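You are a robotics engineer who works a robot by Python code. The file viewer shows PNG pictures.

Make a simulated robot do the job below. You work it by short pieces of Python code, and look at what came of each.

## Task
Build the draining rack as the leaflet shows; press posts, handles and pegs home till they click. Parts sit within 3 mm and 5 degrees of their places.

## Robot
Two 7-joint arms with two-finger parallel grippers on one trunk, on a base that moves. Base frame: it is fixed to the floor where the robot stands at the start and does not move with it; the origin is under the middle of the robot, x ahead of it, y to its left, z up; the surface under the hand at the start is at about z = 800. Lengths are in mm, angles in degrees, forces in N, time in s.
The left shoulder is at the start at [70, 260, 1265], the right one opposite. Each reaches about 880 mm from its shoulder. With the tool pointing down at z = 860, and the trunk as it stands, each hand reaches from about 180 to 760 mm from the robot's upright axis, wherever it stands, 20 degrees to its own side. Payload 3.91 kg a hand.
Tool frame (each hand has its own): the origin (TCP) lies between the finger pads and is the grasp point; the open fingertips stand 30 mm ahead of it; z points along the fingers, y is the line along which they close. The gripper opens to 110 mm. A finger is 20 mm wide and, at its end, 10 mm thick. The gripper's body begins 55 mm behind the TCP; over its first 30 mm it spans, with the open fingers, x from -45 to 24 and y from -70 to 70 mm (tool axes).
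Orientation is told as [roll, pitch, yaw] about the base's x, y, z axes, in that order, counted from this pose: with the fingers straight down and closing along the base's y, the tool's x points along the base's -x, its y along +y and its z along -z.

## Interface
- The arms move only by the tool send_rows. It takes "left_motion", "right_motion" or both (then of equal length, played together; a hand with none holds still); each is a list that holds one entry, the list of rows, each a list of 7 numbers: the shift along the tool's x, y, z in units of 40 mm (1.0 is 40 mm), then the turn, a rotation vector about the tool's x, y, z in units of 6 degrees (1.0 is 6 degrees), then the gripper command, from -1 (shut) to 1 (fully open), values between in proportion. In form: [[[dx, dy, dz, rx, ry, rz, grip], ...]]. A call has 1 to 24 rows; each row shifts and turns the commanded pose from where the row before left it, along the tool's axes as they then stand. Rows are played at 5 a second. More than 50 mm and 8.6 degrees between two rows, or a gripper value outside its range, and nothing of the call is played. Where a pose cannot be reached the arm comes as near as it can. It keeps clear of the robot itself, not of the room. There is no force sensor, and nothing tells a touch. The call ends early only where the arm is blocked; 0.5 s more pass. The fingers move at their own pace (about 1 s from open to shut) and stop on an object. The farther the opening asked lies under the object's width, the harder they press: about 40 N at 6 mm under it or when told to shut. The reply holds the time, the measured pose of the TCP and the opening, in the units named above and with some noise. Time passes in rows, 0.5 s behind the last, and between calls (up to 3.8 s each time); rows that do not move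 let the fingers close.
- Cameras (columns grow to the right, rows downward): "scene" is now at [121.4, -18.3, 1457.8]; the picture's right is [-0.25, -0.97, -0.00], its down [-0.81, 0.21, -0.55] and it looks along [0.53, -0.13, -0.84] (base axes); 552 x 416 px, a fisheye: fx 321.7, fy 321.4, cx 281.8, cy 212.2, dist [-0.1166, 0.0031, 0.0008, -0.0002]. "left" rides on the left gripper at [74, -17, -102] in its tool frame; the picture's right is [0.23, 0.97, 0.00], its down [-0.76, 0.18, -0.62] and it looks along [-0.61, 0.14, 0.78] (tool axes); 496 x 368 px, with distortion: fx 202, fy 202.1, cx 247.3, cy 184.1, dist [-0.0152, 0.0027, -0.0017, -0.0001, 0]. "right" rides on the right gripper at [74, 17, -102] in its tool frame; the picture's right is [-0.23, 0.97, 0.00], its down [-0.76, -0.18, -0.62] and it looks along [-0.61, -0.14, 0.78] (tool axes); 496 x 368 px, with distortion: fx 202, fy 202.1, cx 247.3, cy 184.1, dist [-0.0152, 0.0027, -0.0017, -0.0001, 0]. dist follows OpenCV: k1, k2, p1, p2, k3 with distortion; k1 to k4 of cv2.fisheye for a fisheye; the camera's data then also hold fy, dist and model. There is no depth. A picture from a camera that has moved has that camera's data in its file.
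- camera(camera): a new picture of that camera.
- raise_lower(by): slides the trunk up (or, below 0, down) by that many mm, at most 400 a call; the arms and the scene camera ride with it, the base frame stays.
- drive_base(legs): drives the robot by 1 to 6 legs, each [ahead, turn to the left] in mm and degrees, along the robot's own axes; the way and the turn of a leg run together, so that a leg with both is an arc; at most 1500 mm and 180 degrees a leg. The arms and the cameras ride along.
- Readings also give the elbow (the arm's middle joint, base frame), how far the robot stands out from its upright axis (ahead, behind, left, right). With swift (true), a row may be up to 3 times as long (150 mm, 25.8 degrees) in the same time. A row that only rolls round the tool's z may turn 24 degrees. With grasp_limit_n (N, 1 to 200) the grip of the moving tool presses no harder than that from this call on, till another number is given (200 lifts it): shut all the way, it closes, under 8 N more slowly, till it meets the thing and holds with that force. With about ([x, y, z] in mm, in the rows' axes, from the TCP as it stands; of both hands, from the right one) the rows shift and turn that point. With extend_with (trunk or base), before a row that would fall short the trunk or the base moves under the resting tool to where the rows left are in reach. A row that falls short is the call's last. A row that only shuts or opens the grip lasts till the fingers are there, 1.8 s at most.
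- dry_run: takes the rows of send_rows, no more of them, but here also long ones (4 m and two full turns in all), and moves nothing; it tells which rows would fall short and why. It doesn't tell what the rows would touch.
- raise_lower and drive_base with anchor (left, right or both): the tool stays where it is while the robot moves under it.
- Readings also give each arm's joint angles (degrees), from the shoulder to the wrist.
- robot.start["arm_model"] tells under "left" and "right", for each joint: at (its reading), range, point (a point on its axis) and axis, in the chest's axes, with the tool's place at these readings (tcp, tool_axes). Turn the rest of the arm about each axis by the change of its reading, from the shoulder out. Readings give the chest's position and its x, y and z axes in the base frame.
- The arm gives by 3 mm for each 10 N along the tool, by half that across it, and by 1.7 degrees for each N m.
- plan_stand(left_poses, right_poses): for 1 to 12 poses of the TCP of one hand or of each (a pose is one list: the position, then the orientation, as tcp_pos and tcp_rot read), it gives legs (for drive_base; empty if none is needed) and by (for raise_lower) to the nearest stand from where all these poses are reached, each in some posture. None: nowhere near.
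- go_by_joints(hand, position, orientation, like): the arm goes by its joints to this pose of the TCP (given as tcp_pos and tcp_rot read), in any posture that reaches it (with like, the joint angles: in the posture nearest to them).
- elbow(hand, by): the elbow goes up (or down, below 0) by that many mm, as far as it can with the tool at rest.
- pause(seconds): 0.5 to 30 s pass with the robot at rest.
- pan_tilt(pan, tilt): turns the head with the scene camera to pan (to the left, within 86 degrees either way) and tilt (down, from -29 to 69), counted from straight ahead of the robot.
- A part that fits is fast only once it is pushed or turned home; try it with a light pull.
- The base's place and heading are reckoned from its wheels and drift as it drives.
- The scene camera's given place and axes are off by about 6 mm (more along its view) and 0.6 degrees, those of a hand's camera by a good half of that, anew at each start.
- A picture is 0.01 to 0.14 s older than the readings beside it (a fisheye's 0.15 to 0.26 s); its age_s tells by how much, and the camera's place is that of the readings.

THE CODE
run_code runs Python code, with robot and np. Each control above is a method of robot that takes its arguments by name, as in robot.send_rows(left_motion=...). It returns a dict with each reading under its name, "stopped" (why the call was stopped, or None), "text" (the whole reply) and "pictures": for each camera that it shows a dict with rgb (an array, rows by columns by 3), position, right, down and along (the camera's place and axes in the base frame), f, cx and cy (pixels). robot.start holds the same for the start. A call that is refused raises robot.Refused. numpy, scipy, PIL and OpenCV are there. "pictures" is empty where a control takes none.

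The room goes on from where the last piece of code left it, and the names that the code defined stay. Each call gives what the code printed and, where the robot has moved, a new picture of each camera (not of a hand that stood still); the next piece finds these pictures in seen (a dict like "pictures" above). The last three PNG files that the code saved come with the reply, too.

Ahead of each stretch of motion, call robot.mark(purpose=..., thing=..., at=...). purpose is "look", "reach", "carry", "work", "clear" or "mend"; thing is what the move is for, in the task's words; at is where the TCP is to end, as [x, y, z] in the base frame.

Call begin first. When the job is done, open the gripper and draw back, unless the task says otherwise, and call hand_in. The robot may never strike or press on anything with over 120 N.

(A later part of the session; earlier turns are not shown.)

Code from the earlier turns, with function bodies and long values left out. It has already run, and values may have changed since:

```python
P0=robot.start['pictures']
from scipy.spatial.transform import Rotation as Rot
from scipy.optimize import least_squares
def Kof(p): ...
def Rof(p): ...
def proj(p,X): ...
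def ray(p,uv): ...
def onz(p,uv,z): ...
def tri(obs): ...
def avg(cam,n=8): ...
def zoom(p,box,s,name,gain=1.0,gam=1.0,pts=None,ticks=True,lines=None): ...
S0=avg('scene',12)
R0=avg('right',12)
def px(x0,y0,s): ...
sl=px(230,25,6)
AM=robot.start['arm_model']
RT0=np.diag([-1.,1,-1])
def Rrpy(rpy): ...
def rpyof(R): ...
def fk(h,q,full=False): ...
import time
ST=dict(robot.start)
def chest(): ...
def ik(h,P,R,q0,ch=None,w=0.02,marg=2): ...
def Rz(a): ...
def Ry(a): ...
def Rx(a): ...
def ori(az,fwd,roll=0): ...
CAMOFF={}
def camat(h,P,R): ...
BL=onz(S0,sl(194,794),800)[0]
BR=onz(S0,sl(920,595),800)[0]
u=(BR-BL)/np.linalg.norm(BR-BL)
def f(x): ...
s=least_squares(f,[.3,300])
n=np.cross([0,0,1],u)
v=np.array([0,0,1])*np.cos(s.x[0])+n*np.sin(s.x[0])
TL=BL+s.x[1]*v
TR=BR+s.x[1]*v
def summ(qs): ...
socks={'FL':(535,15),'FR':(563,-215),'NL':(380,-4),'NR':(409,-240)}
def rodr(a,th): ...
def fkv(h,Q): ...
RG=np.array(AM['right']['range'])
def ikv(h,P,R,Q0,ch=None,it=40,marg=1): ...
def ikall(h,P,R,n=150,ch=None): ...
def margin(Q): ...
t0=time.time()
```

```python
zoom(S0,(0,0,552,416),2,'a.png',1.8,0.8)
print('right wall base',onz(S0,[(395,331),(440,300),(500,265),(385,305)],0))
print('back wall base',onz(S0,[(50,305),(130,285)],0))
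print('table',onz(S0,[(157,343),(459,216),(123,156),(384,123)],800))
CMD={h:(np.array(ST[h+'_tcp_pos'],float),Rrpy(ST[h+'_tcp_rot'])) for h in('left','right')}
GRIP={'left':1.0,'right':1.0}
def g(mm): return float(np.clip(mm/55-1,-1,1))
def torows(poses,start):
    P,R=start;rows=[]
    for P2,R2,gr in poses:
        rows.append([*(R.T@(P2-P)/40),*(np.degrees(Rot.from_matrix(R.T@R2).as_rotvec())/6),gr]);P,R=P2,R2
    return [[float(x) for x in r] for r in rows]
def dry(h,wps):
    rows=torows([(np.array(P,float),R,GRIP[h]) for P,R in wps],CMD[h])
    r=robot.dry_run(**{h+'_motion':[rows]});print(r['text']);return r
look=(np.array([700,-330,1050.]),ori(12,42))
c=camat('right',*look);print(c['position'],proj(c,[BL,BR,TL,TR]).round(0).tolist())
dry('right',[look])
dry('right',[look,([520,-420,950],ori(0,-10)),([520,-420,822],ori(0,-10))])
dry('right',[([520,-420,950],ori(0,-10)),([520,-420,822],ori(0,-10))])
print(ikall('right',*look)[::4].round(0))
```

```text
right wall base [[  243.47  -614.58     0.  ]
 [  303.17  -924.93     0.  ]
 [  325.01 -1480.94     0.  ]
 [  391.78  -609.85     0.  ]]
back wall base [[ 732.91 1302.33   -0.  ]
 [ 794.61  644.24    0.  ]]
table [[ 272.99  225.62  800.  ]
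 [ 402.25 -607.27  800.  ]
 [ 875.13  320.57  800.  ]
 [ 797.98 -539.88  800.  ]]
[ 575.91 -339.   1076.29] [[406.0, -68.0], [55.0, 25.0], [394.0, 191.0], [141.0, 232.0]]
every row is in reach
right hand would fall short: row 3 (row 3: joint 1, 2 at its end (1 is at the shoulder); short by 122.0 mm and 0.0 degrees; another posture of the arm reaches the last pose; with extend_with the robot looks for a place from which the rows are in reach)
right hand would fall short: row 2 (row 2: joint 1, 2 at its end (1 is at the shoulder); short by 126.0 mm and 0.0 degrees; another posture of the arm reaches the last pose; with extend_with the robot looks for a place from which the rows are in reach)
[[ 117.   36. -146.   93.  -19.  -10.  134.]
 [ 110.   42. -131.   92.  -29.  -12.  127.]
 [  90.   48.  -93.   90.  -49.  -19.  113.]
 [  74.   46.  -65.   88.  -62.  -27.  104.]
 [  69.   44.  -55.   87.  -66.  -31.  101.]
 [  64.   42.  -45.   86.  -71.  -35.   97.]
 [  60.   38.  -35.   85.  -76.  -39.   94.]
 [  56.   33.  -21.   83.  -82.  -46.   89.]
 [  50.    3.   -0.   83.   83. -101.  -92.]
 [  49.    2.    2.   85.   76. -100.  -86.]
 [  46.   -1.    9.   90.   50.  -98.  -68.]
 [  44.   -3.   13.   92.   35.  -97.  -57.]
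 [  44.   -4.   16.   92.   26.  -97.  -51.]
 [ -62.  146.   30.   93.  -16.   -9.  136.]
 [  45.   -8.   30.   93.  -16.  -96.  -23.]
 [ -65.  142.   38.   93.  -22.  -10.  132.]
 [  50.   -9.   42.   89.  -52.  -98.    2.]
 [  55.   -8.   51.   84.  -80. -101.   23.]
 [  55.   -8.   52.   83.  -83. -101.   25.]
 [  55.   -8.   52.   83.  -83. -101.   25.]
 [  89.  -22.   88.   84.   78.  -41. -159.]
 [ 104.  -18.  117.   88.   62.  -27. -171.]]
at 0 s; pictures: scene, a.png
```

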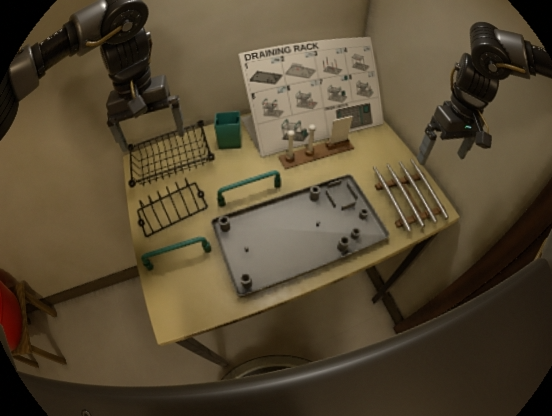

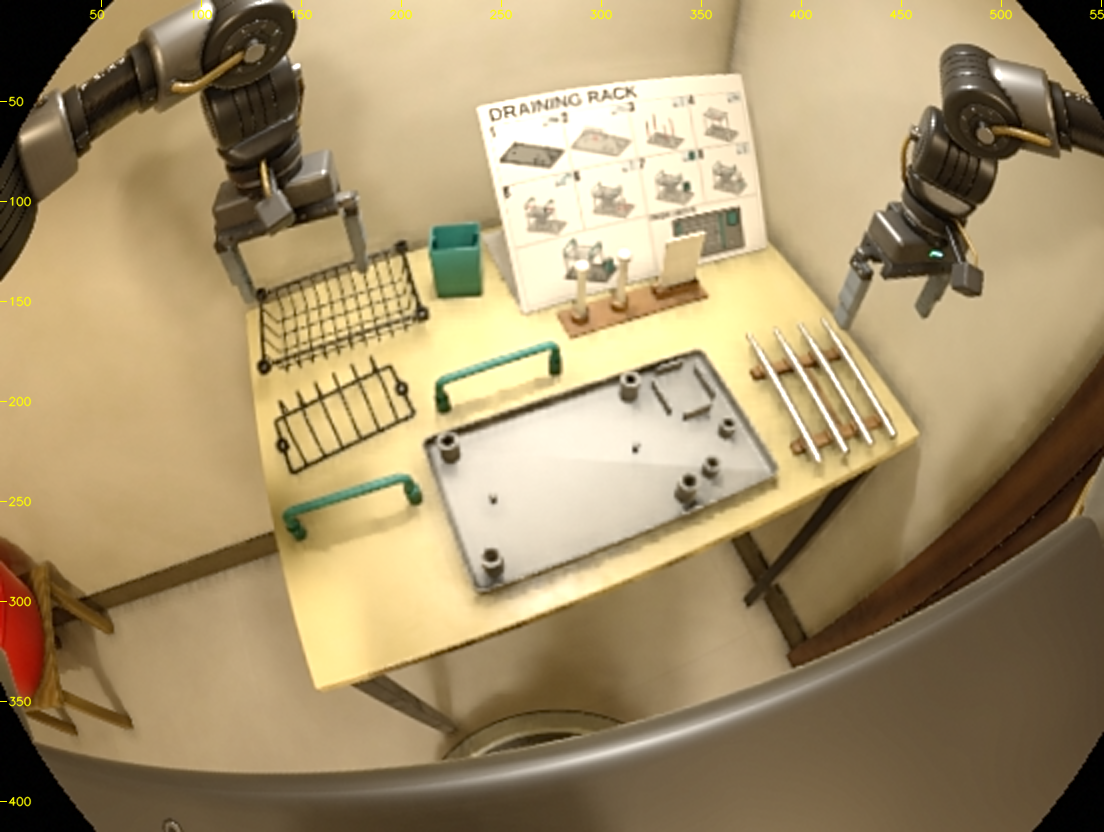

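```python
zoom(S0,(350,200,552,360),5,'a.png',3,0.8)
zoom(R0,(0,0,260,260),4,'b.png',2,0.8)
zoom(S0,(330,0,480,160),6,'c.png',2,1.2)
```

```text
at 0 s; pictures: a.png, b.png, c.png
```

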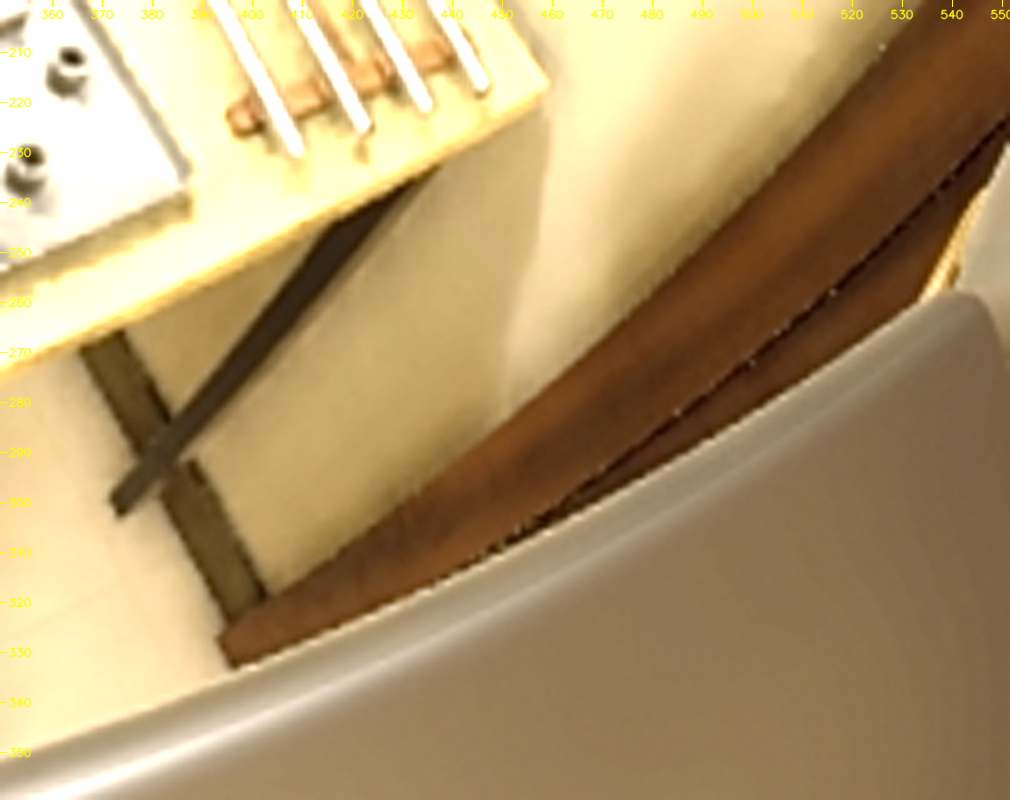

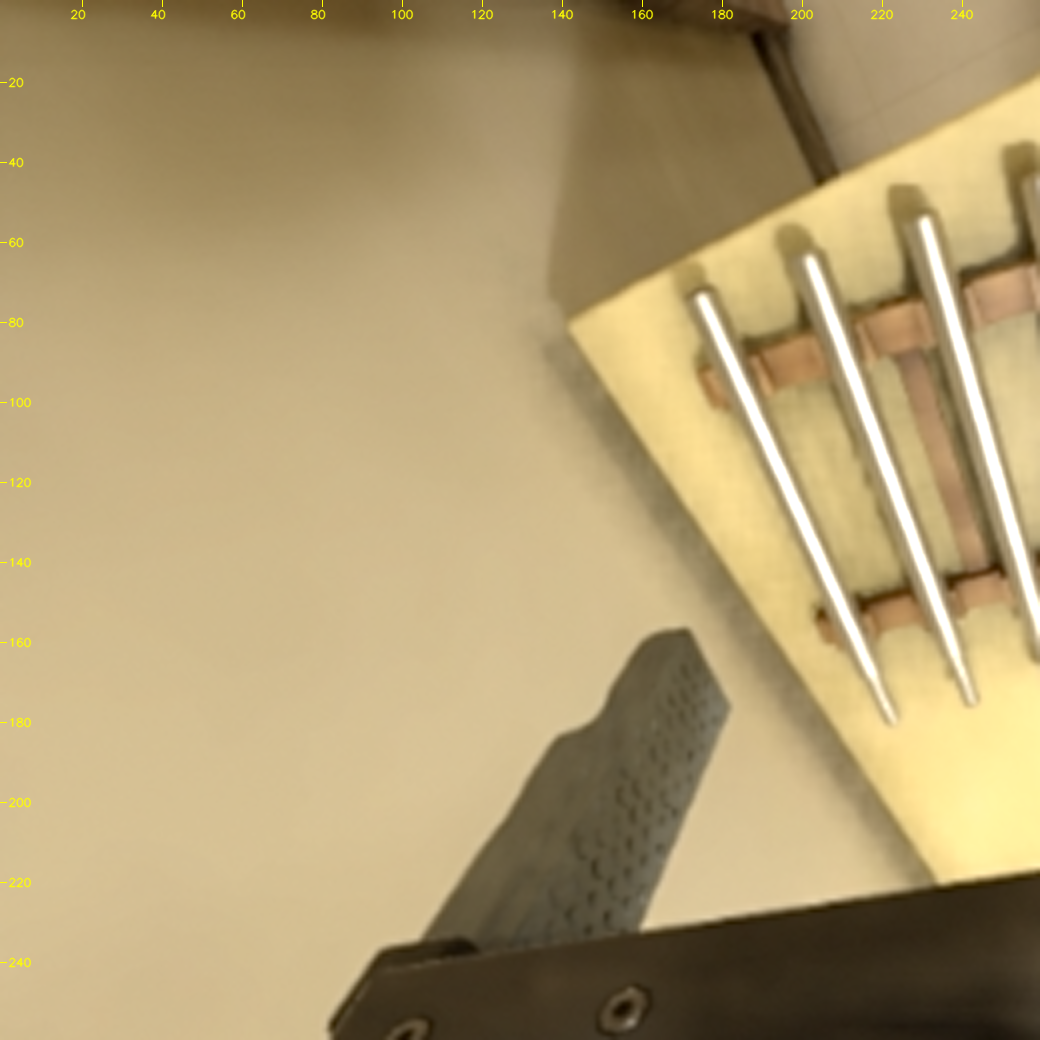

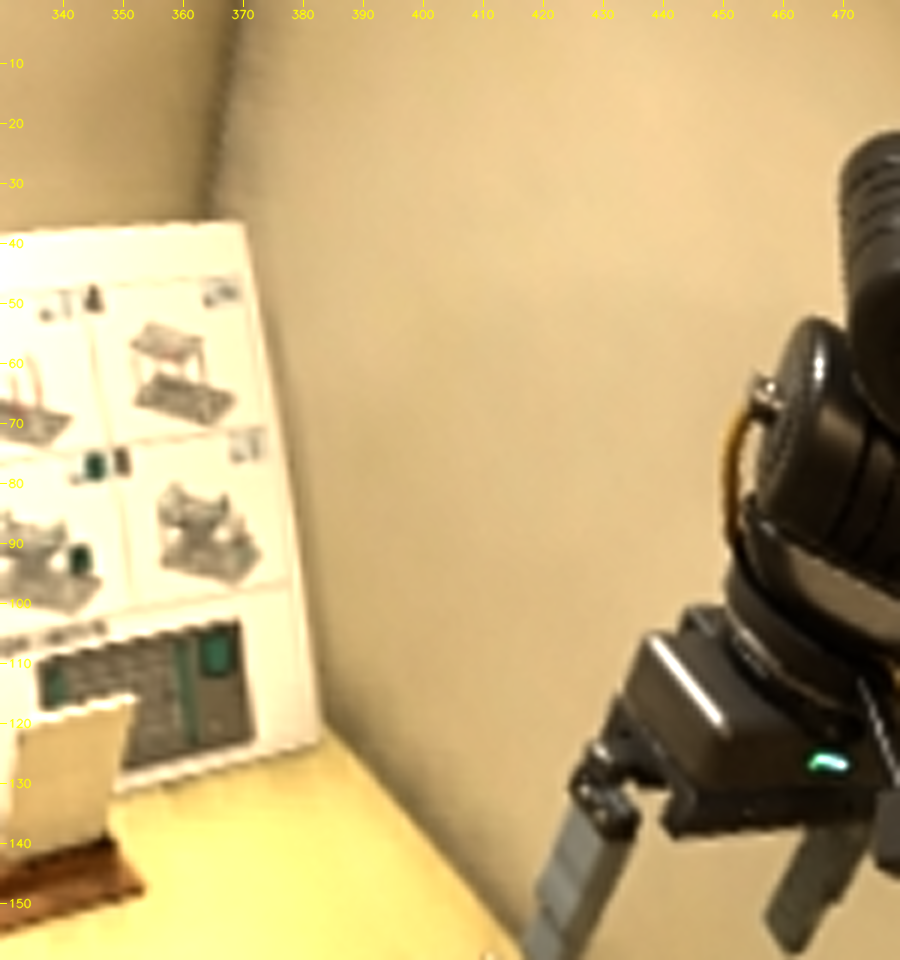

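```python
sw=px(350,200,5)
print('skirt foot',onz(S0,[sw(78,350),sw(160,500),sw(224,622)],0))
print('frame foot',onz(S0,[sw(218,637),sw(232,668)],0))
for z in(60,80,100): print('skirt top',z,onz(S0,[sw(122,335),sw(195,462),sw(268,595)],z))
print('leg',onz(S0,[sw(112,500),sw(122,520)],0))
# frame edge on the wall: a vertical line
for uv in [sw(268,595),sw(500,415),sw(700,240),sw(900,20)]:
    d=ray(S0,uv)[0];print('az',np.degrees(np.arctan2(d[1],d[0])),np.degrees(np.arcsin(d[2])))
for uv in [sw(480,550),sw(680,412),sw(835,290),sw(1000,135)]:
    d=ray(S0,uv)[0];print('az2',np.degrees(np.arctan2(d[1],d[0])),np.degrees(np.arcsin(d[2])))
d=ray(S0,[(364.5,34),(368.5,5)]);print('corner az',np.degrees(np.arctan2(d[:,1],d[:,0])))
rb=px(0,0,4)
print('right cam: skirt',onz(R0,[rb(775,35),rb(840,175)],0),onz(R0,[rb(752,35),rb(820,183)],80),'table',onz(R0,[rb(566,326),rb(938,885),rb(1039,76)],800))
```

```text
skirt foot [[ 605.14 -575.61    0.  ]
 [ 424.84 -602.47    0.  ]
 [ 279.52 -623.64    0.  ]]
frame foot [[ 266.91 -612.35    0.  ]
 [ 230.52 -615.88    0.  ]]
skirt top 60 [[ 587.06 -602.16   60.  ]
 [ 437.41 -626.73   60.  ]
 [ 282.21 -651.53   60.  ]]
skirt top 80 [[ 580.39 -593.8    80.  ]
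 [ 432.89 -618.02   80.  ]
 [ 279.91 -642.47   80.  ]]
skirt top 100 [[ 573.73 -585.45  100.  ]
 [ 428.36 -609.32  100.  ]
 [ 277.61 -633.41  100.  ]]
leg [[ 441.12 -554.29    0.  ]
 [ 417.81 -557.16    0.  ]]
az -75.75074563132888 -64.94871802146422
az -76.03905746498334 -54.45377558521804
az -76.53906658300731 -44.62873774105911
az -76.66915317575997 -33.09360603806163
az2 -82.74514598060833 -57.5543889118884
az2 -83.19279409859148 -48.59968462679479
az2 -83.59732926507834 -41.0344639698448
az2 -83.94139234979531 -31.919311458607606
corner az [-29.97 -30.02]
right cam: skirt [[ 264.39 -652.44    0.  ]
 [ 400.09 -626.45    0.  ]] [[ 266.21 -660.14   80.  ]
 [ 399.76 -637.3    80.  ]] table [[ 400.54 -619.64  800.  ]
 [ 759.99 -563.97  800.  ]
 [ 367.73 -418.6   800.  ]]
at 0 s; pictures: none, as the robot has not moved
```

```python
def upd(r):
    for k,v in r.items():
        if k not in('pictures','text'): ST[k]=v
    return r
robot.mark(purpose='look',thing='wall and door beside the right arm',at=[443.8,-454.3,1058.0])
r=upd(robot.pan_tilt(pan=-80,tilt=35));print(r['text'])
S1=avg('scene',4);print(S1['position'])
zoom(S1,(0,0,552,416),2,'a.png',1.8,0.8)
```

```text
time_s: 1.8
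left_tcp_pos: [590.7, 109.4, 1087.0]
left_tcp_rot: [0.0, -0.1, 0.0]
left_finger_gap: 110.0
left_joint angles: [106.3, 9.3, -103.7, 74.8, -83.6, 18.4, 154.6]
left_elbow: [435.1, 293.5, 1366.5]
right_tcp_pos: [443.8, -454.3, 1058.0]
right_tcp_rot: [-0.1, -0.1, 0.0]
right_finger_gap: 110.1
right_joint angles: [-40.4, 128.7, 23.7, 114.5, -57.1, 16.6, 140.8]
right_elbow: [252.2, -546.3, 1432.2]
trunk travel left (down, up): [-775.0, 165.0]
robot x, y, heading: [1.3, 1.5, 0.2]
stands out: [641.0, 284.0, 366.0, 632.0]
chest position: [0.6, 0.2, 1266.2]
chest axes: [[1.0, 0.0, -0.0002], [0.0, 1.0, 0.0002], [0.0002, -0.0002, 1.0]]
head pan, tilt: [-79.9, 34.9]
[  66.5  -91.7 1490. ]
at 2 s; pictures: scene, a.png
```

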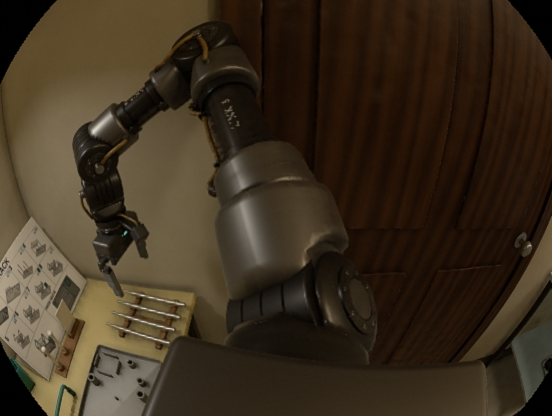

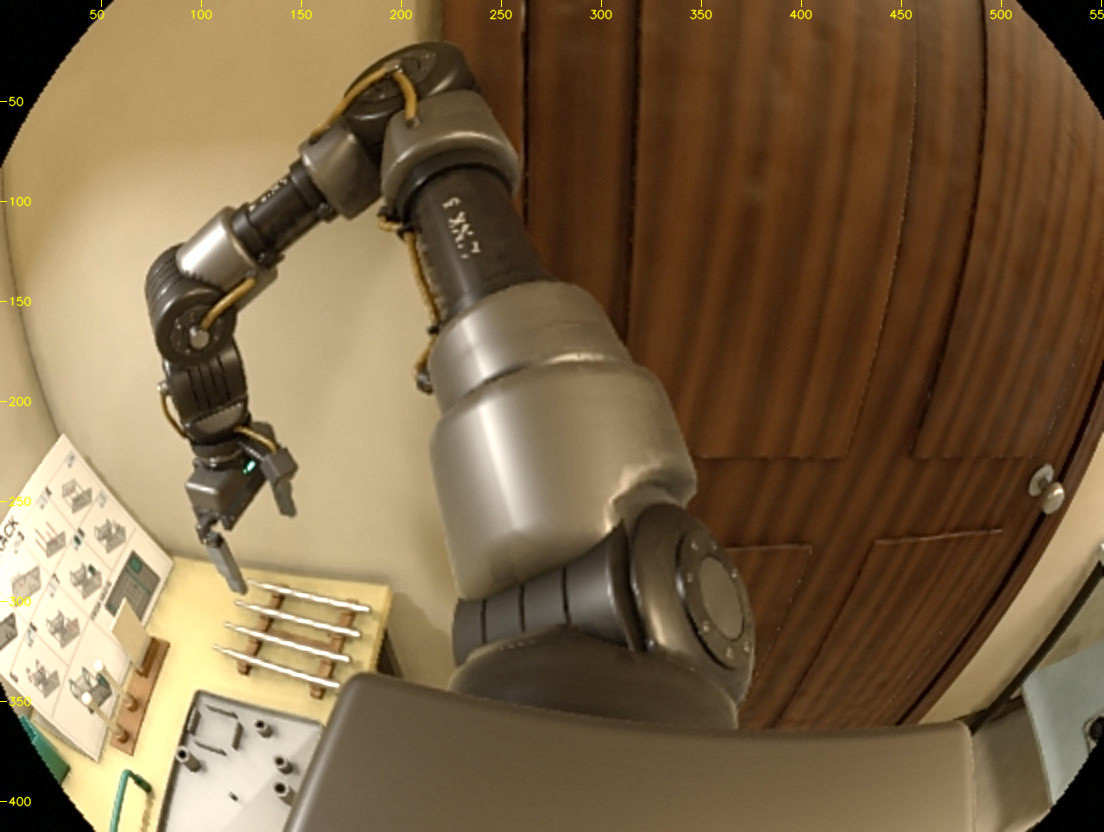

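```python
def wall(P): 
    P=np.asarray(P);return (P[...,1]-(-635+0.155*(P[...,0]-400)))*0.988
def fam(h,P,R,ch,n=200):
    Q=ikall(h,P,R,n,ch);Q=Q[(Q[:,1]<95)&(Q[:,2]<60)]
    if len(Q)==0: return 'none'
    m=margin(Q);i=m.argmax();_,_,pts=ikv(h,P,R,Q,ch,1)
    return f'q3 {Q[:,2].min():.0f}..{Q[:,2].max():.0f} marg {m[i]:.0f} {Q[i].round(0)} elbow {pts[i,3].round(0)} wall {wall(pts[i,3]):.0f} minwall {wall(pts[:,3]).min():.0f}'
ch=(np.array([15,105,1266.]),np.eye(3))
for roll in(180,):
    print('look',fam('right',[698,-310,990],ori(8,78,roll),ch))
    for y,tl in((-420,0),(-510,0),(-555,0),(-555,-15)):
      for a in(0,10):
        print('grasp',y,tl,a,fam('right',[505,y,822],Rx(tl)@ori(0,-a,roll),ch))
    for k,(x,y) in socks.items():
        for az in (15,35,55):
            print('  ',k,az,fam('right',[x,y,925],ori(az,85,roll),ch))
print('cup',fam('right',[820,-30,870],ori(10,45,180),ch))
print('cup',fam('right',[820,-30,870],ori(10,70,180),ch))
print('basket',fam('left',[700,130,860],ori(0,30,0),ch))
print('basket',fam('left',[770,140,820],ori(0,0,0),ch))
print('rack',fam('left',[615,150,840],ori(15,0,0),ch))
print('rack place',fam('left',[465,-110,845],ori(7,0,0),ch))
print('handle1',fam('left',[612,-57,850],ori(-82,0,0),ch))
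print(onz(S0,[(227,366)],0))
```

```text
look q3 -146..39 marg 52 [  52.   60.  -82.   92.   19.  -21. -105.] elbow [ 258. -468. 1139.] wall 187 minwall 184
grasp -420 0 0 q3 -145..45 marg 29 [  82.   56. -118.   77.  -55.    3.  -67.] elbow [ 313. -455. 1219.] wall 191 minwall 189
grasp -420 0 10 q3 -146..-80 marg 21 [  84.   48. -126.   66.  -61.   15.  -69.] elbow [ 354. -418. 1221.] wall 221 minwall 217
grasp -510 0 0 q3 -146..49 marg 24 [  82.   57. -123.   60.  -52.   15.  -80.] elbow [ 310. -457. 1216.] wall 190 minwall 189
grasp -510 0 10 q3 -146..53 marg 21 [  79.   46. -126.   42.  -63.   26.  -88.] elbow [ 357. -410. 1194.] wall 229 minwall 228
grasp -555 0 0 q3 -146..54 marg 25 [  74.   55. -111.   42.  -59.   18.  -96.] elbow [ 315. -447. 1190.] wall 199 minwall 198
grasp -555 0 10 q3 -146..31 marg 25 [ 49.  30.  17.  27.  53. -90.  93.] elbow [ 349. -349. 1075.] wall 290 minwall 228
grasp -555 -15 0 q3 -145..60 marg 25 [ 30.  26.  15.  60.  53. -90. 101.] elbow [ 281. -327.  990.] wall 323 minwall 190
grasp -555 -15 10 q3 -146..60 marg 24 [ 39.  28.   4.  43.  60. -91.  99.] elbow [ 318. -334. 1026.] wall 310 minwall 232
   FL 15 q3 -146..2 marg 9 [  33.   25.  -95.  109.   72.  -33. -163.] elbow [ 276. -290.  967.] wall 360 minwall 360
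   FL 35 q3 -146..-3 marg 31 [  41.   37.  -99.  110.   46.  -22. -141.] elbow [ 291. -360. 1022.] wall 288 minwall 288
   FL 55 q3 -146..23 marg 40 [  50.   43. -102.  104.   29.   -1. -127.] elbow [ 311. -389. 1071.] wall 256 minwall 256
   FR 15 q3 -146..41 marg 36 [  29.   57.  -82.  107.   48.  -17. -131.] elbow [ 201. -457. 1067.] wall 207 minwall 202
   FR 35 q3 -146..45 marg 45 [  44.   62.  -98.   99.   39.    5. -117.] elbow [ 223. -476. 1119.] wall 184 minwall 184
   FR 55 q3 -146..23 marg 56 [  45.   62.  -90.   88.   24.   32. -115.] elbow [ 230. -475. 1122.] wall 184 minwall 184
   NL 15 q3 -78..3 marg 4 [-34.  -1. -20. 129.   2. -11. 168.] elbow [-103. -135.  937.] wall 571 minwall 380
   NL 35 q3 -129..-40 marg 4 [  35.   38. -123.  129.   78.  -15. -168.] elbow [ 251. -366.  998.] wall 289 minwall 278
   NL 55 q3 -146..25 marg 19 [  46.   48. -124.  125.   51.   -5. -149.] elbow [ 270. -419. 1066.] wall 233 minwall 226
   NR 15 q3 -122..59 marg 20 [  -1.   66.  -73.  124.   61.   -5. -146.] elbow [  92. -489. 1085.] wall 192 minwall 183
   NR 35 q3 -146..51 marg 28 [  26.   75. -100.  116.   53.   11. -131.] elbow [ 137. -512. 1147.] wall 162 minwall 161
   NR 55 q3 -146..36 marg 37 [  40.   77. -106.  107.   39.   32. -124.] elbow [ 153. -516. 1171.] wall 155 minwall 155
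cup q3 -146..36 marg 31 [ 67.   8. -80.  38. -27. -23. -93.] elbow [ 435. -178. 1121.] wall 446 minwall 446
cup q3 -146..39 marg 35 [ 61.  12. -98.  46.  13. -25. -93.] elbow [ 410. -206. 1077.] wall 423 minwall 422
basket q3 -135..-18 marg 23 [ 62.   0. -68.  53. -54. -52. 112.] elbow [ 425.  340. 1100.] wall 959 minwall 851
basket none
rack q3 -125..-1 marg 14 [  79.   -6. -108.   44.  -70.    4.  158.] elbow [ 449.  298. 1184.] wall 914 minwall 844
rack place none
handle1 none
[[295.53 194.79   0.  ]]
at 2 s; pictures: none, as the robot has not moved
```

```python
def best(h,P,Rs,ch,n=40):
    b=-1
    for R in Rs:
        Q0=np.random.RandomState(1).uniform([0,-10,-140,30,-70,-100,-150],[110,80,20,120,70,40,150],(n,7))
        Q,e,_=ikv(h,P,R,Q0,ch,30);Q=Q[e<1.5]
        if len(Q): b=max(b,margin(Q).max())
    return int(b)
def dn(y,f=0,az=0): return [Rz(az)@Ry(-f)@Rz(y-az+k)@RT0 for k in(0,180)]
tasks=[('L rackP','left',[615,150,840],dn(15)),('L rackQ','left',[465,-110,845],dn(7)),
('R rackP','right',[615,150,840],dn(15)),('R rackQ','right',[465,-110,845],dn(7)),
('p1','right',[505,-420,822],dn(0)),('p4','right',[505,-555,822],[Rx(-12)@ori(0,0,180)]),
('FL','right',[535,15,925],[ori(45,88,180)]),('NL','right',[380,-4,925],[ori(55,88,180)]),('NR','right',[409,-240,925],[ori(45,88,180)]),
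('L bP','left',[700,130,850],dn(97,30)),('L bP0','left',[770,140,830],dn(7)),('L bQ','left',[395,-120,1020],dn(97,30)),('L bQ0','left',[470,-110,1000],dn(7)),
('L h1','left',[612,-57,850],dn(98)),('R h1','right',[612,-57,850],dn(98)),('L hQl','left',[457,5,1075],dn(7)),('R hQr','right',[486,-227,1075],dn(7)),
('cup','right',[820,-30,870],[ori(10,45,180)])]
print([t[0] for t in tasks]);t0=time.time()
for x,y,hd,dz in[(0,0,0,0),(0,100,0,0),(0,100,-12,0),(0,100,-24,0),(0,100,-12,-80),(0,100,-24,-80),(20,70,-12,0),(20,70,-24,0),(60,0,0,0)]:
    ch=(np.array([x,y,1266.+dz]),Rz(hd))
    print((x,y,hd,dz),[best(h,P,Rs,ch) for n,h,P,Rs in tasks],'sing',wall(ch[0]+ch[1]@[70,-640,0]).round())
print(time.time()-t0)
for z in(200,300,400):print(onz(S0,[(270,355.5),(222,379),(312,361)],z))
```

```text
['L rackP', 'L rackQ', 'R rackP', 'R rackQ', 'p1', 'p4', 'FL', 'NL', 'NR', 'L bP', 'L bP0', 'L bQ', 'L bQ0', 'L h1', 'R h1', 'L hQl', 'R hQr', 'cup']
(0, 0, 0, 0) [23, 4, -1, 22, 26, 25, 36, 21, 26, 34, -1, -1, 5, 2, 17, 18, 19, -1] sing 46.0
(0, 100, 0, 0) [14, -1, 2, 22, 28, 27, 39, 22, 34, 22, -1, -1, -1, -1, 24, 8, 16, 24] sing 144.0
(0, 100, -12, 0) [22, 1, -1, 25, 26, 35, 44, 28, 40, 34, -1, -1, 4, 4, 10, 21, 18, -1] sing 164.0
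(0, 100, -24, 0) [24, 18, -1, 18, 29, -1, 36, 36, 47, 31, 29, 1, 18, 22, -1, 26, 21, -1] sing 212.0
(0, 100, -12, -80) [21, 3, -1, 19, 18, 20, 38, 16, 28, 26, -1, -1, 4, 4, 11, 22, 18, -1] sing 164.0
(0, 100, -24, -80) [23, 18, -1, 19, 20, 28, 38, 25, 36, 24, 21, 3, 19, 20, -1, 26, 21, -1] sing 212.0
(20, 70, -12, 0) [22, 8, -1, 24, 27, 26, 42, 26, 34, 35, -1, -1, 9, 8, 8, 24, 22, -1] sing 132.0
(20, 70, -24, 0) [21, 21, -1, 17, 23, 28, 34, 33, 41, 30, 27, 1, 21, 23, -1, 21, 23, -1] sing 179.0
(60, 0, 0, 0) [23, 5, -1, 20, 26, 24, 29, 9, 20, 32, -1, -1, 6, 5, 23, 21, 15, 25] sing 36.0
6.256316900253296
[[ 281.8   -11.38  200.  ]
 [ 219.21  198.44  200.  ]
 [ 216.62 -163.84  200.  ]]
[[ 269.05  -11.93  300.  ]
 [ 211.44  181.21  300.  ]
 [ 209.05 -152.27  300.  ]]
[[ 256.3   -12.48  400.  ]
 [ 203.66  163.98  400.  ]
 [ 201.48 -140.7   400.  ]]
at 2 s; pictures: none, as the robot has not moved
```

```python
def armpts(h,q,ch):
    p,r,pts,ax=fkv(h,np.atleast_2d(q));cp,cR=ch
    s=1 if h=='right' else -1
    T=np.array([[0,0,0],[0,65,30],[0,-65,30],[-45,70,-70],[-45,-70,-70],[24,70,-70],[24,-70,-70],[95,20*s,-102]],float)
    tp=p[:,None]+np.einsum('nij,kj->nki',r,T)
    return pts@cR.T+cp,tp@cR.T+cp
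def simlegs(legs,x=0,y=0,hd=0):
    out=[]
    for d,t in legs:
        for i in range(20):
            hd+=t/40;x+=d/20*np.cos(np.radians(hd));y+=d/20*np.sin(np.radians(hd));hd+=t/40;out.append((x,y,hd))
    return np.array(out)
legs=[[-75,0],[35,60],[55,0],[0,-85]]
tr=simlegs(legs);print(tr[19::20])
w=[]
for x,y,hd in tr:
    a,b=armpts('right',ST['right_joint angles'],(np.array([x,y,1266]),Rz(hd)));w.append([wall(a[0,3]),wall(b[0]).min(),np.hypot(x-300,y-172)])
print(np.min(w,0),w[-1])
x,y,hd=tr[-1];ch=(np.array([x,y,1266.]),Rz(hd))
q0=np.array(ST['right_joint angles'])
for P,R in[([500,-400,980],ori(0,0,180)),([480,-400,1000],ori(0,0,0))]:
    Q=ikall('right',P,R,200,ch);Q=Q[(Q[:,1]<90)&(Q[:,2]<60)]
    for q in Q[::len(Q)//7]:
        a,b=armpts('right',q0+np.linspace(0,1,30)[:,None]*(q-q0),ch)
        print(q.round(0),'elbow wall',wall(a[:,3]).min().round(),'tool wall',wall(b).min().round(),'zmin',b[...,2].min().round(),'xmax',b[...,0].max().round(),'ymax',b[...,1].max().round())
print(fam('left',[700,-250,1050],ori(-10,42,0),ch))
```

```text
[[-75.     0.     0.  ]
 [-46.05  16.71  60.  ]
 [-18.55  64.34  60.  ]
 [-18.55  64.34 -25.  ]]
[109.91  50.06 336.25] [np.float64(160.63213215127183), np.float64(50.064531974405476), np.float64(336.2514241183251)]
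[ 106.    5. -146.   62.  -45.   37.  -50.] elbow wall 157.0 tool wall -18.0 zmin 770.0 xmax 595.0 ymax -269.0
[ 100.    8. -129.   55.  -63.   29.  -64.] elbow wall 157.0 tool wall -29.0 zmin 772.0 xmax 595.0 ymax -302.0
[  95.    9. -113.   48.  -76.   18.  -75.] elbow wall 159.0 tool wall -44.0 zmin 771.0 xmax 595.0 ymax -324.0
[  92.    9. -105.   44.  -81.   12.  -79.] elbow wall 160.0 tool wall -52.0 zmin 769.0 xmax 595.0 ymax -330.0
[  91.    9. -102.   43.  -83.   10.  -81.] elbow wall 160.0 tool wall -55.0 zmin 768.0 xmax 595.0 ymax -330.0
[  91.    9. -102.   43.  -83.   10.  -81.] elbow wall 160.0 tool wall -55.0 zmin 768.0 xmax 595.0 ymax -330.0
[  91.    9. -102.   43.  -83.   10.  -81.] elbow wall 160.0 tool wall -55.0 zmin 768.0 xmax 595.0 ymax -330.0
[  91.    9. -102.   43.  -83.   10.  -81.] elbow wall 160.0 tool wall -55.0 zmin 768.0 xmax 595.0 ymax -330.0
[ 110.    8. -146.   70.  -44.   35.  132.] elbow wall 150.0 tool wall -3.0 zmin 767.0 xmax 525.0 ymax -246.0
[ 106.   11. -133.   66.  -59.   29.  123.] elbow wall 149.0 tool wall -11.0 zmin 769.0 xmax 525.0 ymax -279.0
[  98.   14. -113.   60.  -76.   18.  111.] elbow wall 151.0 tool wall -25.0 zmin 772.0 xmax 525.0 ymax -316.0
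[  95.   15. -104.   56.  -82.   11.  107.] elbow wall 152.0 tool wall -32.0 zmin 774.0 xmax 525.0 ymax -327.0
[  95.   15. -103.   56.  -83.   10.  106.] elbow wall 152.0 tool wall -34.0 zmin 774.0 xmax 525.0 ymax -328.0
[  95.   15. -102.   56.  -83.   10.  106.] elbow wall 152.0 tool wall -34.0 zmin 774.0 xmax 525.0 ymax -329.0
[  95.   15. -102.   56.  -83.   10.  106.] elbow wall 152.0 tool wall -34.0 zmin 774.0 xmax 525.0 ymax -329.0
[  95.   15. -102.   56.  -83.   10.  106.] elbow wall 152.0 tool wall -34.0 zmin 774.0 xmax 525.0 ymax -329.0
q3 -132..-29 marg 14 [ 72.  -9. -46.  41. -34. -74.  87.] elbow [ 444.   43. 1175.] wall 663 minwall 603
at 2 s; pictures: none, as the robot has not moved
```

```python
def evalpath(h,q0,q,ch):
    a,b=armpts(h,q0+np.linspace(0,1,25)[:,None]*(q-q0),ch)
    p=b[:,0];d=p[-1]-p[0];t=np.clip((p-p[0])@d/(d@d),0,1);dev=np.linalg.norm(p-p[0]-t[:,None]*d,axis=1).max()
    return dict(ew=wall(a[:,3]).min().round(),tw=wall(b).min().round(),zmin=b[...,2].min().round(),sink=(min(p[0,2],p[-1,2])-p[:,2].min()).round(),dev=dev.round(),xmax=b[...,0].max().round())
for P,R in[([690,-310,990],ori(8,78,180)),([670,-310,1020],ori(8,72,180)),([700,-330,1050],ori(12,42,0)),([450,-300,1100],ori(0,30,180)),([450,-300,1100],ori(0,30,0)),([450,-250,1050],ori(0,0,180))]:
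    Q=ikall('right',P,R,300,ch);Q=Q[(Q[:,1]<90)&(Q[:,2]<60)];print(P,len(Q))
    for q3 in(-120,-90,-60,-30,0,30):
        i=np.abs(Q[:,2]-q3).argmin();print('  ',Q[i].round(0),{k:int(v) for k,v in evalpath('right',q0,Q[i],ch).items()})
```

```text
[690, -310, 990] 152
   [  78.   12. -120.   57.   19.  -15.  -79.] {'ew': 160, 'tw': -69, 'zmin': 715, 'sink': 208, 'dev': 274, 'xmax': 728}
   [  67.   15.  -91.   58.    8.  -10. -103.] {'ew': 159, 'tw': -79, 'zmin': 758, 'sink': 162, 'dev': 247, 'xmax': 728}
   [  55.   12.  -60.   58.   -5.  -10. -128.] {'ew': 158, 'tw': -84, 'zmin': 788, 'sink': 131, 'dev': 233, 'xmax': 728}
   [  47.    4.  -31.   57.  -17.  -14. -154.] {'ew': 157, 'tw': -91, 'zmin': 809, 'sink': 113, 'dev': 231, 'xmax': 728}
   [ 43. -12.   8.  55. -29. -25. 171.] {'ew': 155, 'tw': -119, 'zmin': 841, 'sink': 98, 'dev': 247, 'xmax': 728}
   [ 45. -21.  30.  54. -31. -34. 150.] {'ew': 155, 'tw': -155, 'zmin': 844, 'sink': 94, 'dev': 265, 'xmax': 728}
[670, -310, 1020] 155
   [  86.   17. -121.   69.   10.  -19.  -76.] {'ew': 160, 'tw': -53, 'zmin': 766, 'sink': 189, 'dev': 233, 'xmax': 707}
   [ 72.  20. -91.  69.  -2. -18. -98.] {'ew': 160, 'tw': -65, 'zmin': 797, 'sink': 153, 'dev': 215, 'xmax': 707}
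   [  58.   17.  -60.   69.  -14.  -21. -122.] {'ew': 159, 'tw': -72, 'zmin': 818, 'sink': 131, 'dev': 211, 'xmax': 707}
   [  47.    7.  -29.   68.  -25.  -27. -148.] {'ew': 157, 'tw': -80, 'zmin': 831, 'sink': 120, 'dev': 214, 'xmax': 707}
   [  42.   -6.   -4.   67.  -30.  -36. -171.] {'ew': 156, 'tw': -94, 'zmin': 843, 'sink': 113, 'dev': 223, 'xmax': 707}
   [ 43. -22.  25.  67. -29. -47. 157.] {'ew': 155, 'tw': -129, 'zmin': 871, 'sink': 101, 'dev': 243, 'xmax': 707}
[700, -330, 1050] 145
   [  95.    1. -121.   37.  -29.   19.  110.] {'ew': 160, 'tw': -51, 'zmin': 714, 'sink': 269, 'dev': 276, 'xmax': 733}
   [ 88.  -1. -90.  25. -47.   7.  81.] {'ew': 160, 'tw': -84, 'zmin': 734, 'sink': 252, 'dev': 273, 'xmax': 733}
   [ 86.  -5. -65.  10. -52.  -5.  57.] {'ew': 160, 'tw': -126, 'zmin': 752, 'sink': 237, 'dev': 288, 'xmax': 733}
   [ 81.  -3. -37.  17. -51. -28.  40.] {'ew': 160, 'tw': -159, 'zmin': 812, 'sink': 187, 'dev': 289, 'xmax': 733}
   [ 68.  -7.  -0.  34. -37. -60.   8.] {'ew': 159, 'tw': -217, 'zmin': 876, 'sink': 140, 'dev': 307, 'xmax': 733}
   [ 68. -22.  26.  40.  22. -68. -60.] {'ew': 158, 'tw': -292, 'zmin': 911, 'sink': 118, 'dev': 387, 'xmax': 733}
[450, -300, 1100] 65
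   [ 120.   24. -122.  112.  -48.   -8.  -29.] {'ew': 128, 'tw': 3, 'zmin': 925, 'sink': 102, 'dev': 112, 'xmax': 481}
   [ 99.  29. -89. 110. -75. -15. -35.] {'ew': 133, 'tw': -1, 'zmin': 916, 'sink': 101, 'dev': 117, 'xmax': 481}
   [ 93.  29. -80. 109. -83. -18. -36.] {'ew': 137, 'tw': -2, 'zmin': 913, 'sink': 103, 'dev': 121, 'xmax': 481}
   [ 93.  29. -80. 109. -83. -18. -36.] {'ew': 137, 'tw': -2, 'zmin': 913, 'sink': 103, 'dev': 121, 'xmax': 481}
   [ 93.  29. -80. 109. -83. -18. -36.] {'ew': 137, 'tw': -2, 'zmin': 913, 'sink': 103, 'dev': 121, 'xmax': 481}
   [ 93.  29. -80. 109. -83. -18. -36.] {'ew': 137, 'tw': -2, 'zmin': 913, 'sink': 103, 'dev': 121, 'xmax': 481}
[450, -300, 1100] 60
   [ 119.   24. -120.  112.  -49.   -9.  151.] {'ew': 128, 'tw': 8, 'zmin': 895, 'sink': 101, 'dev': 112, 'xmax': 465}
   [100.  29. -90. 110. -75. -15. 145.] {'ew': 133, 'tw': 3, 'zmin': 901, 'sink': 101, 'dev': 117, 'xmax': 465}
   [ 93.  29. -80. 109. -83. -18. 143.] {'ew': 137, 'tw': 2, 'zmin': 901, 'sink': 103, 'dev': 121, 'xmax': 465}
   [ 93.  29. -80. 109. -83. -18. 143.] {'ew': 137, 'tw': 2, 'zmin': 901, 'sink': 103, 'dev': 121, 'xmax': 465}
   [ 93.  29. -80. 109. -83. -18. 143.] {'ew': 137, 'tw': 2, 'zmin': 901, 'sink': 103, 'dev': 121, 'xmax': 465}
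   [ 93.  29. -80. 109. -83. -18. 143.] {'ew': 137, 'tw': 2, 'zmin': 901, 'sink': 103, 'dev': 121, 'xmax': 465}
[450, -250, 1050] 57
   [ 113.    6. -122.   88.  -61.   24.  -33.] {'ew': 146, 'tw': -2, 'zmin': 871, 'sink': 140, 'dev': 152, 'xmax': 545}
   [ 102.   10. -100.   83.  -83.   12.  -41.] {'ew': 150, 'tw': -11, 'zmin': 865, 'sink': 150, 'dev': 160, 'xmax': 545}
   [ 102.   10. -100.   83.  -83.   12.  -41.] {'ew': 150, 'tw': -11, 'zmin': 865, 'sink': 150, 'dev': 160, 'xmax': 545}
   [ 102.   10. -100.   83.  -83.   12.  -41.] {'ew': 150, 'tw': -11, 'zmin': 865, 'sink': 150, 'dev': 160, 'xmax': 545}
   [ 102.   10. -100.   83.  -83.   12.  -41.] {'ew': 150, 'tw': -11, 'zmin': 865, 'sink': 150, 'dev': 160, 'xmax': 545}
   [ 102.   10. -100.   83.  -83.   12.  -41.] {'ew': 150, 'tw': -11, 'zmin': 865, 'sink': 150, 'dev': 160, 'xmax': 545}
at 2 s; pictures: none, as the robot has not moved
```

```python
robot.mark(purpose='look',thing='free room on the left for turning the base',at=[590.7,109.5,1087.0])
r=upd(robot.pan_tilt(pan=70,tilt=40))
S2=avg('scene',2);zoom(S2,(0,0,552,416),2,'a.png',1.8,0.8)
chF=(np.array([-18.5,64.3,1266.]),Rz(-25));chM=(np.array([-18.5,64.3,1266.]),Rz(60))
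for P,R in[([470,-430,1080],ori(0,0,180)),([470,-430,1000],ori(0,0,180)),([430,-400,1080],ori(0,0,180)),([430,-400,1150],ori(0,30,180))]:
    Q=ikall('right',P,R,300,chF);Q=Q[(Q[:,1]<90)&(Q[:,2]<60)];print(P,len(Q))
    for q3 in(-145,-130,-115,-100):
        i=np.abs(Q[:,2]-q3).argmin();print('  ',Q[i].round(0),{k:int(v) for k,v in evalpath('right',q0,Q[i],chM).items()})
```

```text
[470, -430, 1080] 59
   [ 118.   11. -144.   70.  -51.   41.  -55.] {'ew': 430, 'tw': 579, 'zmin': 835, 'sink': 192, 'dev': 223, 'xmax': 749}
   [ 112.   14. -130.   64.  -68.   34.  -66.] {'ew': 431, 'tw': 567, 'zmin': 838, 'sink': 192, 'dev': 206, 'xmax': 759}
   [ 106.   16. -114.   58.  -82.   24.  -74.] {'ew': 432, 'tw': 559, 'zmin': 840, 'sink': 191, 'dev': 197, 'xmax': 771}
   [ 106.   16. -113.   58.  -83.   22.  -75.] {'ew': 432, 'tw': 558, 'zmin': 841, 'sink': 191, 'dev': 196, 'xmax': 772}
[470, -430, 1000] 60
   [ 110.   11. -145.   69.  -46.   35.  -52.] {'ew': 431, 'tw': 574, 'zmin': 800, 'sink': 171, 'dev': 232, 'xmax': 750}
   [ 104.   15. -129.   64.  -63.   27.  -63.] {'ew': 432, 'tw': 564, 'zmin': 802, 'sink': 169, 'dev': 221, 'xmax': 761}
   [  99.   17. -114.   59.  -75.   18.  -72.] {'ew': 432, 'tw': 555, 'zmin': 802, 'sink': 167, 'dev': 217, 'xmax': 771}
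   [  95.   17. -103.   55.  -83.   10.  -77.] {'ew': 432, 'tw': 549, 'zmin': 802, 'sink': 165, 'dev': 216, 'xmax': 781}
[430, -400, 1080] 55
   [ 123.   14. -145.   86.  -46.   35.  -45.] {'ew': 429, 'tw': 594, 'zmin': 871, 'sink': 154, 'dev': 189, 'xmax': 737}
   [ 118.   19. -131.   84.  -62.   29.  -52.] {'ew': 430, 'tw': 584, 'zmin': 876, 'sink': 152, 'dev': 171, 'xmax': 743}
   [ 110.   22. -115.   80.  -77.   22.  -59.] {'ew': 430, 'tw': 575, 'zmin': 881, 'sink': 150, 'dev': 159, 'xmax': 751}
   [ 107.   23. -107.   78.  -83.   17.  -61.] {'ew': 430, 'tw': 572, 'zmin': 882, 'sink': 149, 'dev': 155, 'xmax': 755}
[430, -400, 1150] 70
   [ 136.   28. -145.  109.  -30.    5.  -38.] {'ew': 424, 'tw': 611, 'zmin': 941, 'sink': 87, 'dev': 135, 'xmax': 732}
   [ 130.   34. -132.  109.  -42.    3.  -41.] {'ew': 423, 'tw': 605, 'zmin': 943, 'sink': 79, 'dev': 111, 'xmax': 734}
   [ 121.   39. -115.  107.  -56.    0.  -45.] {'ew': 425, 'tw': 599, 'zmin': 947, 'sink': 70, 'dev': 114, 'xmax': 737}
   [111.  41. -98. 106. -68.  -3. -48.] {'ew': 426, 'tw': 596, 'zmin': 950, 'sink': 63, 'dev': 118, 'xmax': 738}
at 5 s; pictures: scene, a.png
```

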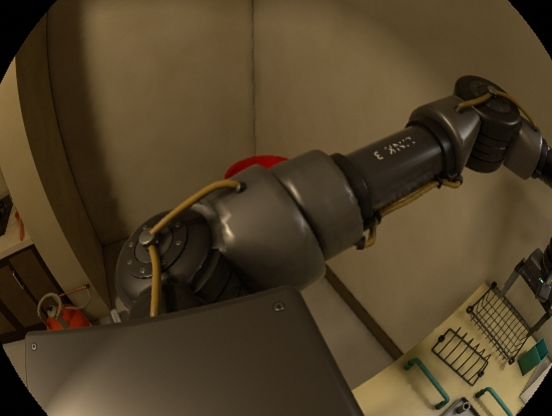

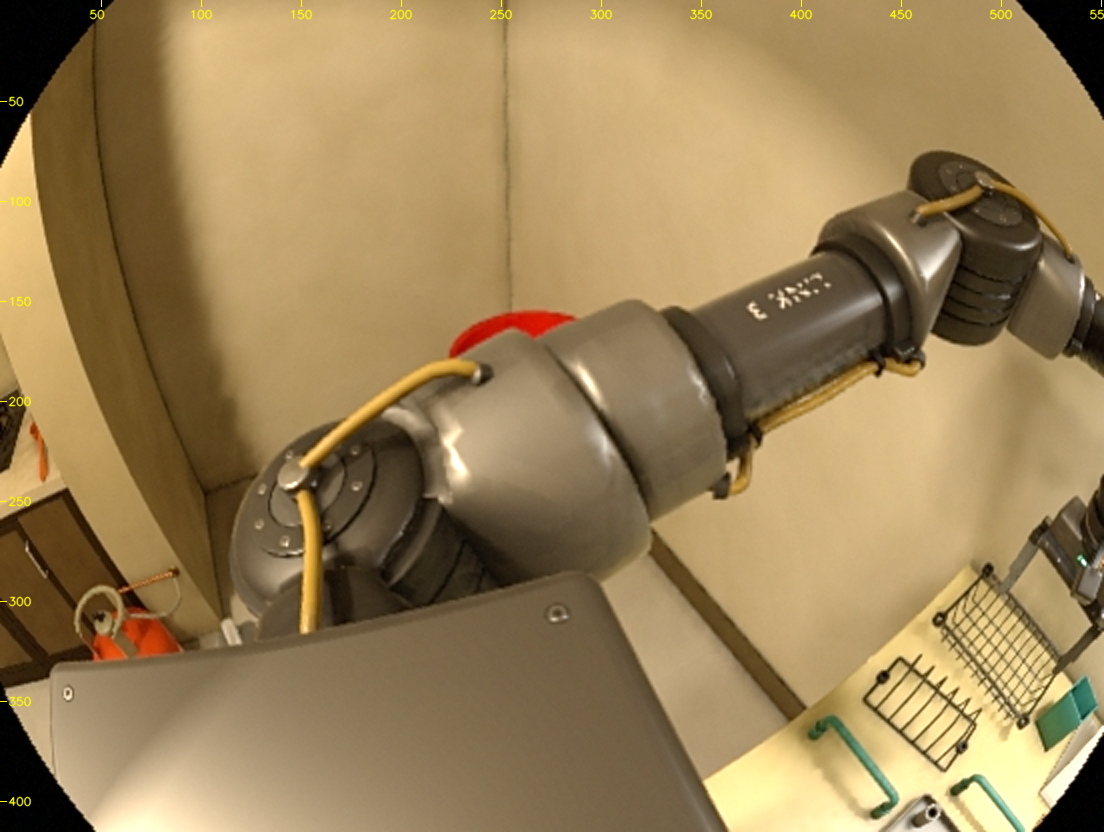

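```python
for P in([380,-380,1100],[380,-380,1160],[420,-400,1180]):
  for f in(0,20,40):
    R=ori(0,f,180);Q=ikall('right',P,R,150,chF);Q=Q[(Q[:,1]<90)&(Q[:,2]<60)&(margin(Q)>12)]
    if len(Q)==0: continue
    ev=[evalpath('right',q0,q,chM) for q in Q];i=np.argmin([e['sink'] for e in ev])
    print(P,f,Q[i].round(0),{k:int(v) for k,v in ev[i].items()})
```

```text
[380, -380, 1100] 0 [ 121.   25. -125.   98.  -66.   25.  -45.] {'ew': 428, 'tw': 590, 'zmin': 916, 'sink': 112, 'dev': 137, 'xmax': 732}
[380, -380, 1100] 20 [ 111.   40. -103.  113.  -70.   -1.  -41.] {'ew': 426, 'tw': 593, 'zmin': 936, 'sink': 81, 'dev': 117, 'xmax': 729}
[380, -380, 1100] 40 [ 91.  50. -80. 126. -71. -23. -44.] {'ew': 426, 'tw': 598, 'zmin': 944, 'sink': 60, 'dev': 111, 'xmax': 721}
[380, -380, 1160] 0 [ 131.   22. -132.   97.  -61.   35.  -45.] {'ew': 428, 'tw': 598, 'zmin': 932, 'sink': 91, 'dev': 144, 'xmax': 731}
[380, -380, 1160] 20 [ 130.   36. -122.  113.  -58.   11.  -38.] {'ew': 423, 'tw': 602, 'zmin': 967, 'sink': 60, 'dev': 106, 'xmax': 727}
[380, -380, 1160] 40 [107.  50. -89. 125. -70. -14. -40.] {'ew': 423, 'tw': 602, 'zmin': 975, 'sink': 33, 'dev': 106, 'xmax': 722}
[420, -400, 1180] 0 [ 129.   17. -133.   82.  -66.   40.  -56.] {'ew': 429, 'tw': 588, 'zmin': 910, 'sink': 114, 'dev': 166, 'xmax': 741}
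[420, -400, 1180] 20 [ 130.   32. -124.  101.  -56.   17.  -45.] {'ew': 425, 'tw': 600, 'zmin': 958, 'sink': 71, 'dev': 111, 'xmax': 737}
[420, -400, 1180] 40 [109.  47. -92. 114. -66. -10. -47.] {'ew': 424, 'tw': 601, 'zmin': 973, 'sink': 35, 'dev': 112, 'xmax': 733}
at 5 s; pictures: none, as the robot has not moved
```

```python
def show(keys=('left','right')):
    print('t',ST['time_s'],'stopped',ST['stopped'],'base',ST['robot x, y, heading'],'chest',ST['chest position'])
    for h in keys: print(' ',h,ST[h+'_tcp_pos'],ST[h+'_tcp_rot'],'gap',ST[h+'_finger_gap'],'q',ST[h+'_joint angles'],'elbow',ST[h+'_elbow'],'wall %.0f'%wall(ST[h+'_elbow']))
robot.mark(purpose='reach',thing='a stand clear of the wall, for the plate rack and posts',at=[563,-86,1087])
upd(robot.pan_tilt(pan=0,tilt=55))
r=upd(robot.drive_base(legs=[[-75,0],[35,60],[55,0]]));print(r['text'])
```

```text
time_s: 11.3
left_tcp_pos: [168.7, 638.2, 1086.6]
left_tcp_rot: [0.0, 0.1, 61.3]
left_finger_gap: 110.0
left_joint angles: [106.3, 9.2, -103.7, 74.6, -83.8, 18.4, 154.5]
left_elbow: [-64.6, 587.8, 1360.3]
right_tcp_pos: [590.8, 236.9, 1057.8]
right_tcp_rot: [0.1, 0.1, 61.2]
right_finger_gap: 110.1
right_joint angles: [-40.5, 128.7, 23.7, 114.5, -57.1, 16.6, 140.8]
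right_elbow: [582.2, 22.1, 1432.6]
trunk travel left (down, up): [-775.0, 165.0]
robot x, y, heading: [-18.8, 66.0, 61.1]
stands out: [642.0, 284.0, 366.0, 632.0]
chest position: [-17.8, 67.7, 1265.7]
chest axes: [[0.4815, 0.8764, -0.0004], [-0.8764, 0.4815, 0.0003], [0.0004, 0.0002, 1.0]]
head pan, tilt: [0.1, 55.0]
at 11 s; pictures: scene, right, left
```

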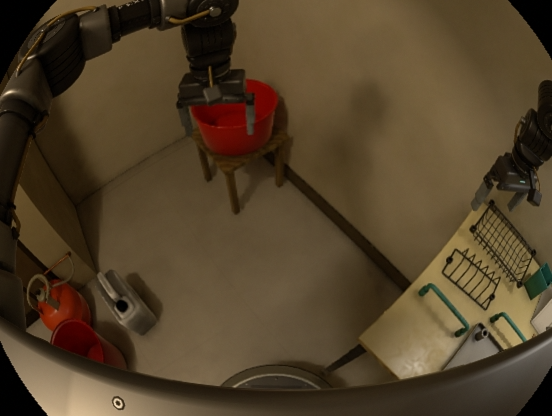

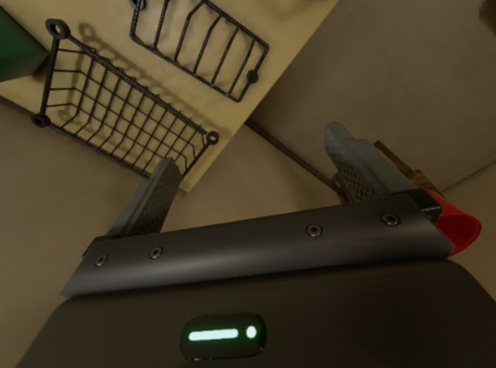

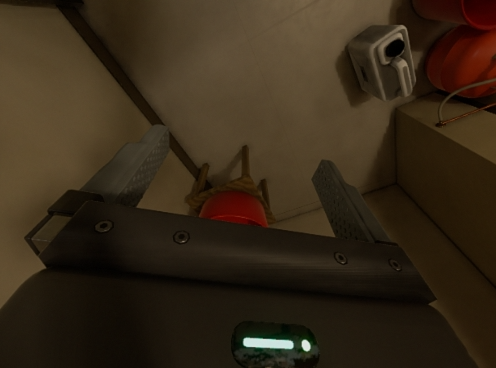

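```python
S3=avg('scene',6);R3=avg('right',6)
zoom(R3,(0,0,300,220),4,'a.png',2.2,0.9)
zoom(S3,(410,180,552,380),5,'b.png',2.2,0.9)
cp,cR=chest()
Pf=np.array([400,-390,1170.]);Rf=ori(0,38,180)
Pm=cp+cR@chF[1].T@(Pf-chF[0]);Rm=cR@chF[1].T@Rf
q,e,_=ikv('right',Pm,Rm,[110,48,-93,119,-67,-10,-43]);print(Pm,rpyof(Rm),q,e,evalpath('right',q0,q[0],chest()))
robot.mark(purpose='reach',thing='posts (arm posture that reaches them)',at=Pm.round().tolist())
r=upd(robot.go_by_joints(hand='right',position=Pm.tolist(),orientation=rpyof(Rm).tolist(),like=q[0].tolist()));print(r['text'])
```

```text
[ 463.08  455.27 1169.4 ] [ -0.03  37.99 -93.8 ] [[110.35  47.6  -93.26 118.6  -67.7  -10.13 -43.21]] [0.] {'ew': np.float64(438.0), 'tw': np.float64(618.0), 'zmin': np.float64(973.0), 'sink': np.float64(36.0), 'dev': np.float64(109.0), 'xmax': np.float64(726.0)}
time_s: 17.0
left_tcp_pos: [168.8, 637.0, 1085.9]
left_tcp_rot: [0.0, 0.0, 61.3]
left_finger_gap: 110.0
left_joint angles: [106.7, 9.2, -104.0, 74.8, -83.6, 18.7, 154.6]
left_elbow: [-65.0, 588.9, 1366.2]
right_tcp_pos: [462.8, 454.8, 1169.3]
right_tcp_rot: [-0.2, 37.9, -93.9]
right_finger_gap: 110.1
right_joint angles: [112.3, 47.6, -95.9, 118.4, -66.0, -9.4, -43.2]
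right_elbow: [595.4, 104.1, 1365.8]
trunk travel left (down, up): [-775.0, 165.0]
robot x, y, heading: [-19.0, 65.6, 61.1]
stands out: [641.0, 284.0, 366.0, 588.0]
chest position: [-19.8, 66.6, 1263.2]
chest axes: [[0.4818, 0.8763, -0.0003], [-0.8763, 0.4818, 0.0003], [0.0004, 0.0001, 1.0]]
head pan, tilt: [0.1, 55.0]
at 17 s; pictures: scene, right, a.png, b.png
```

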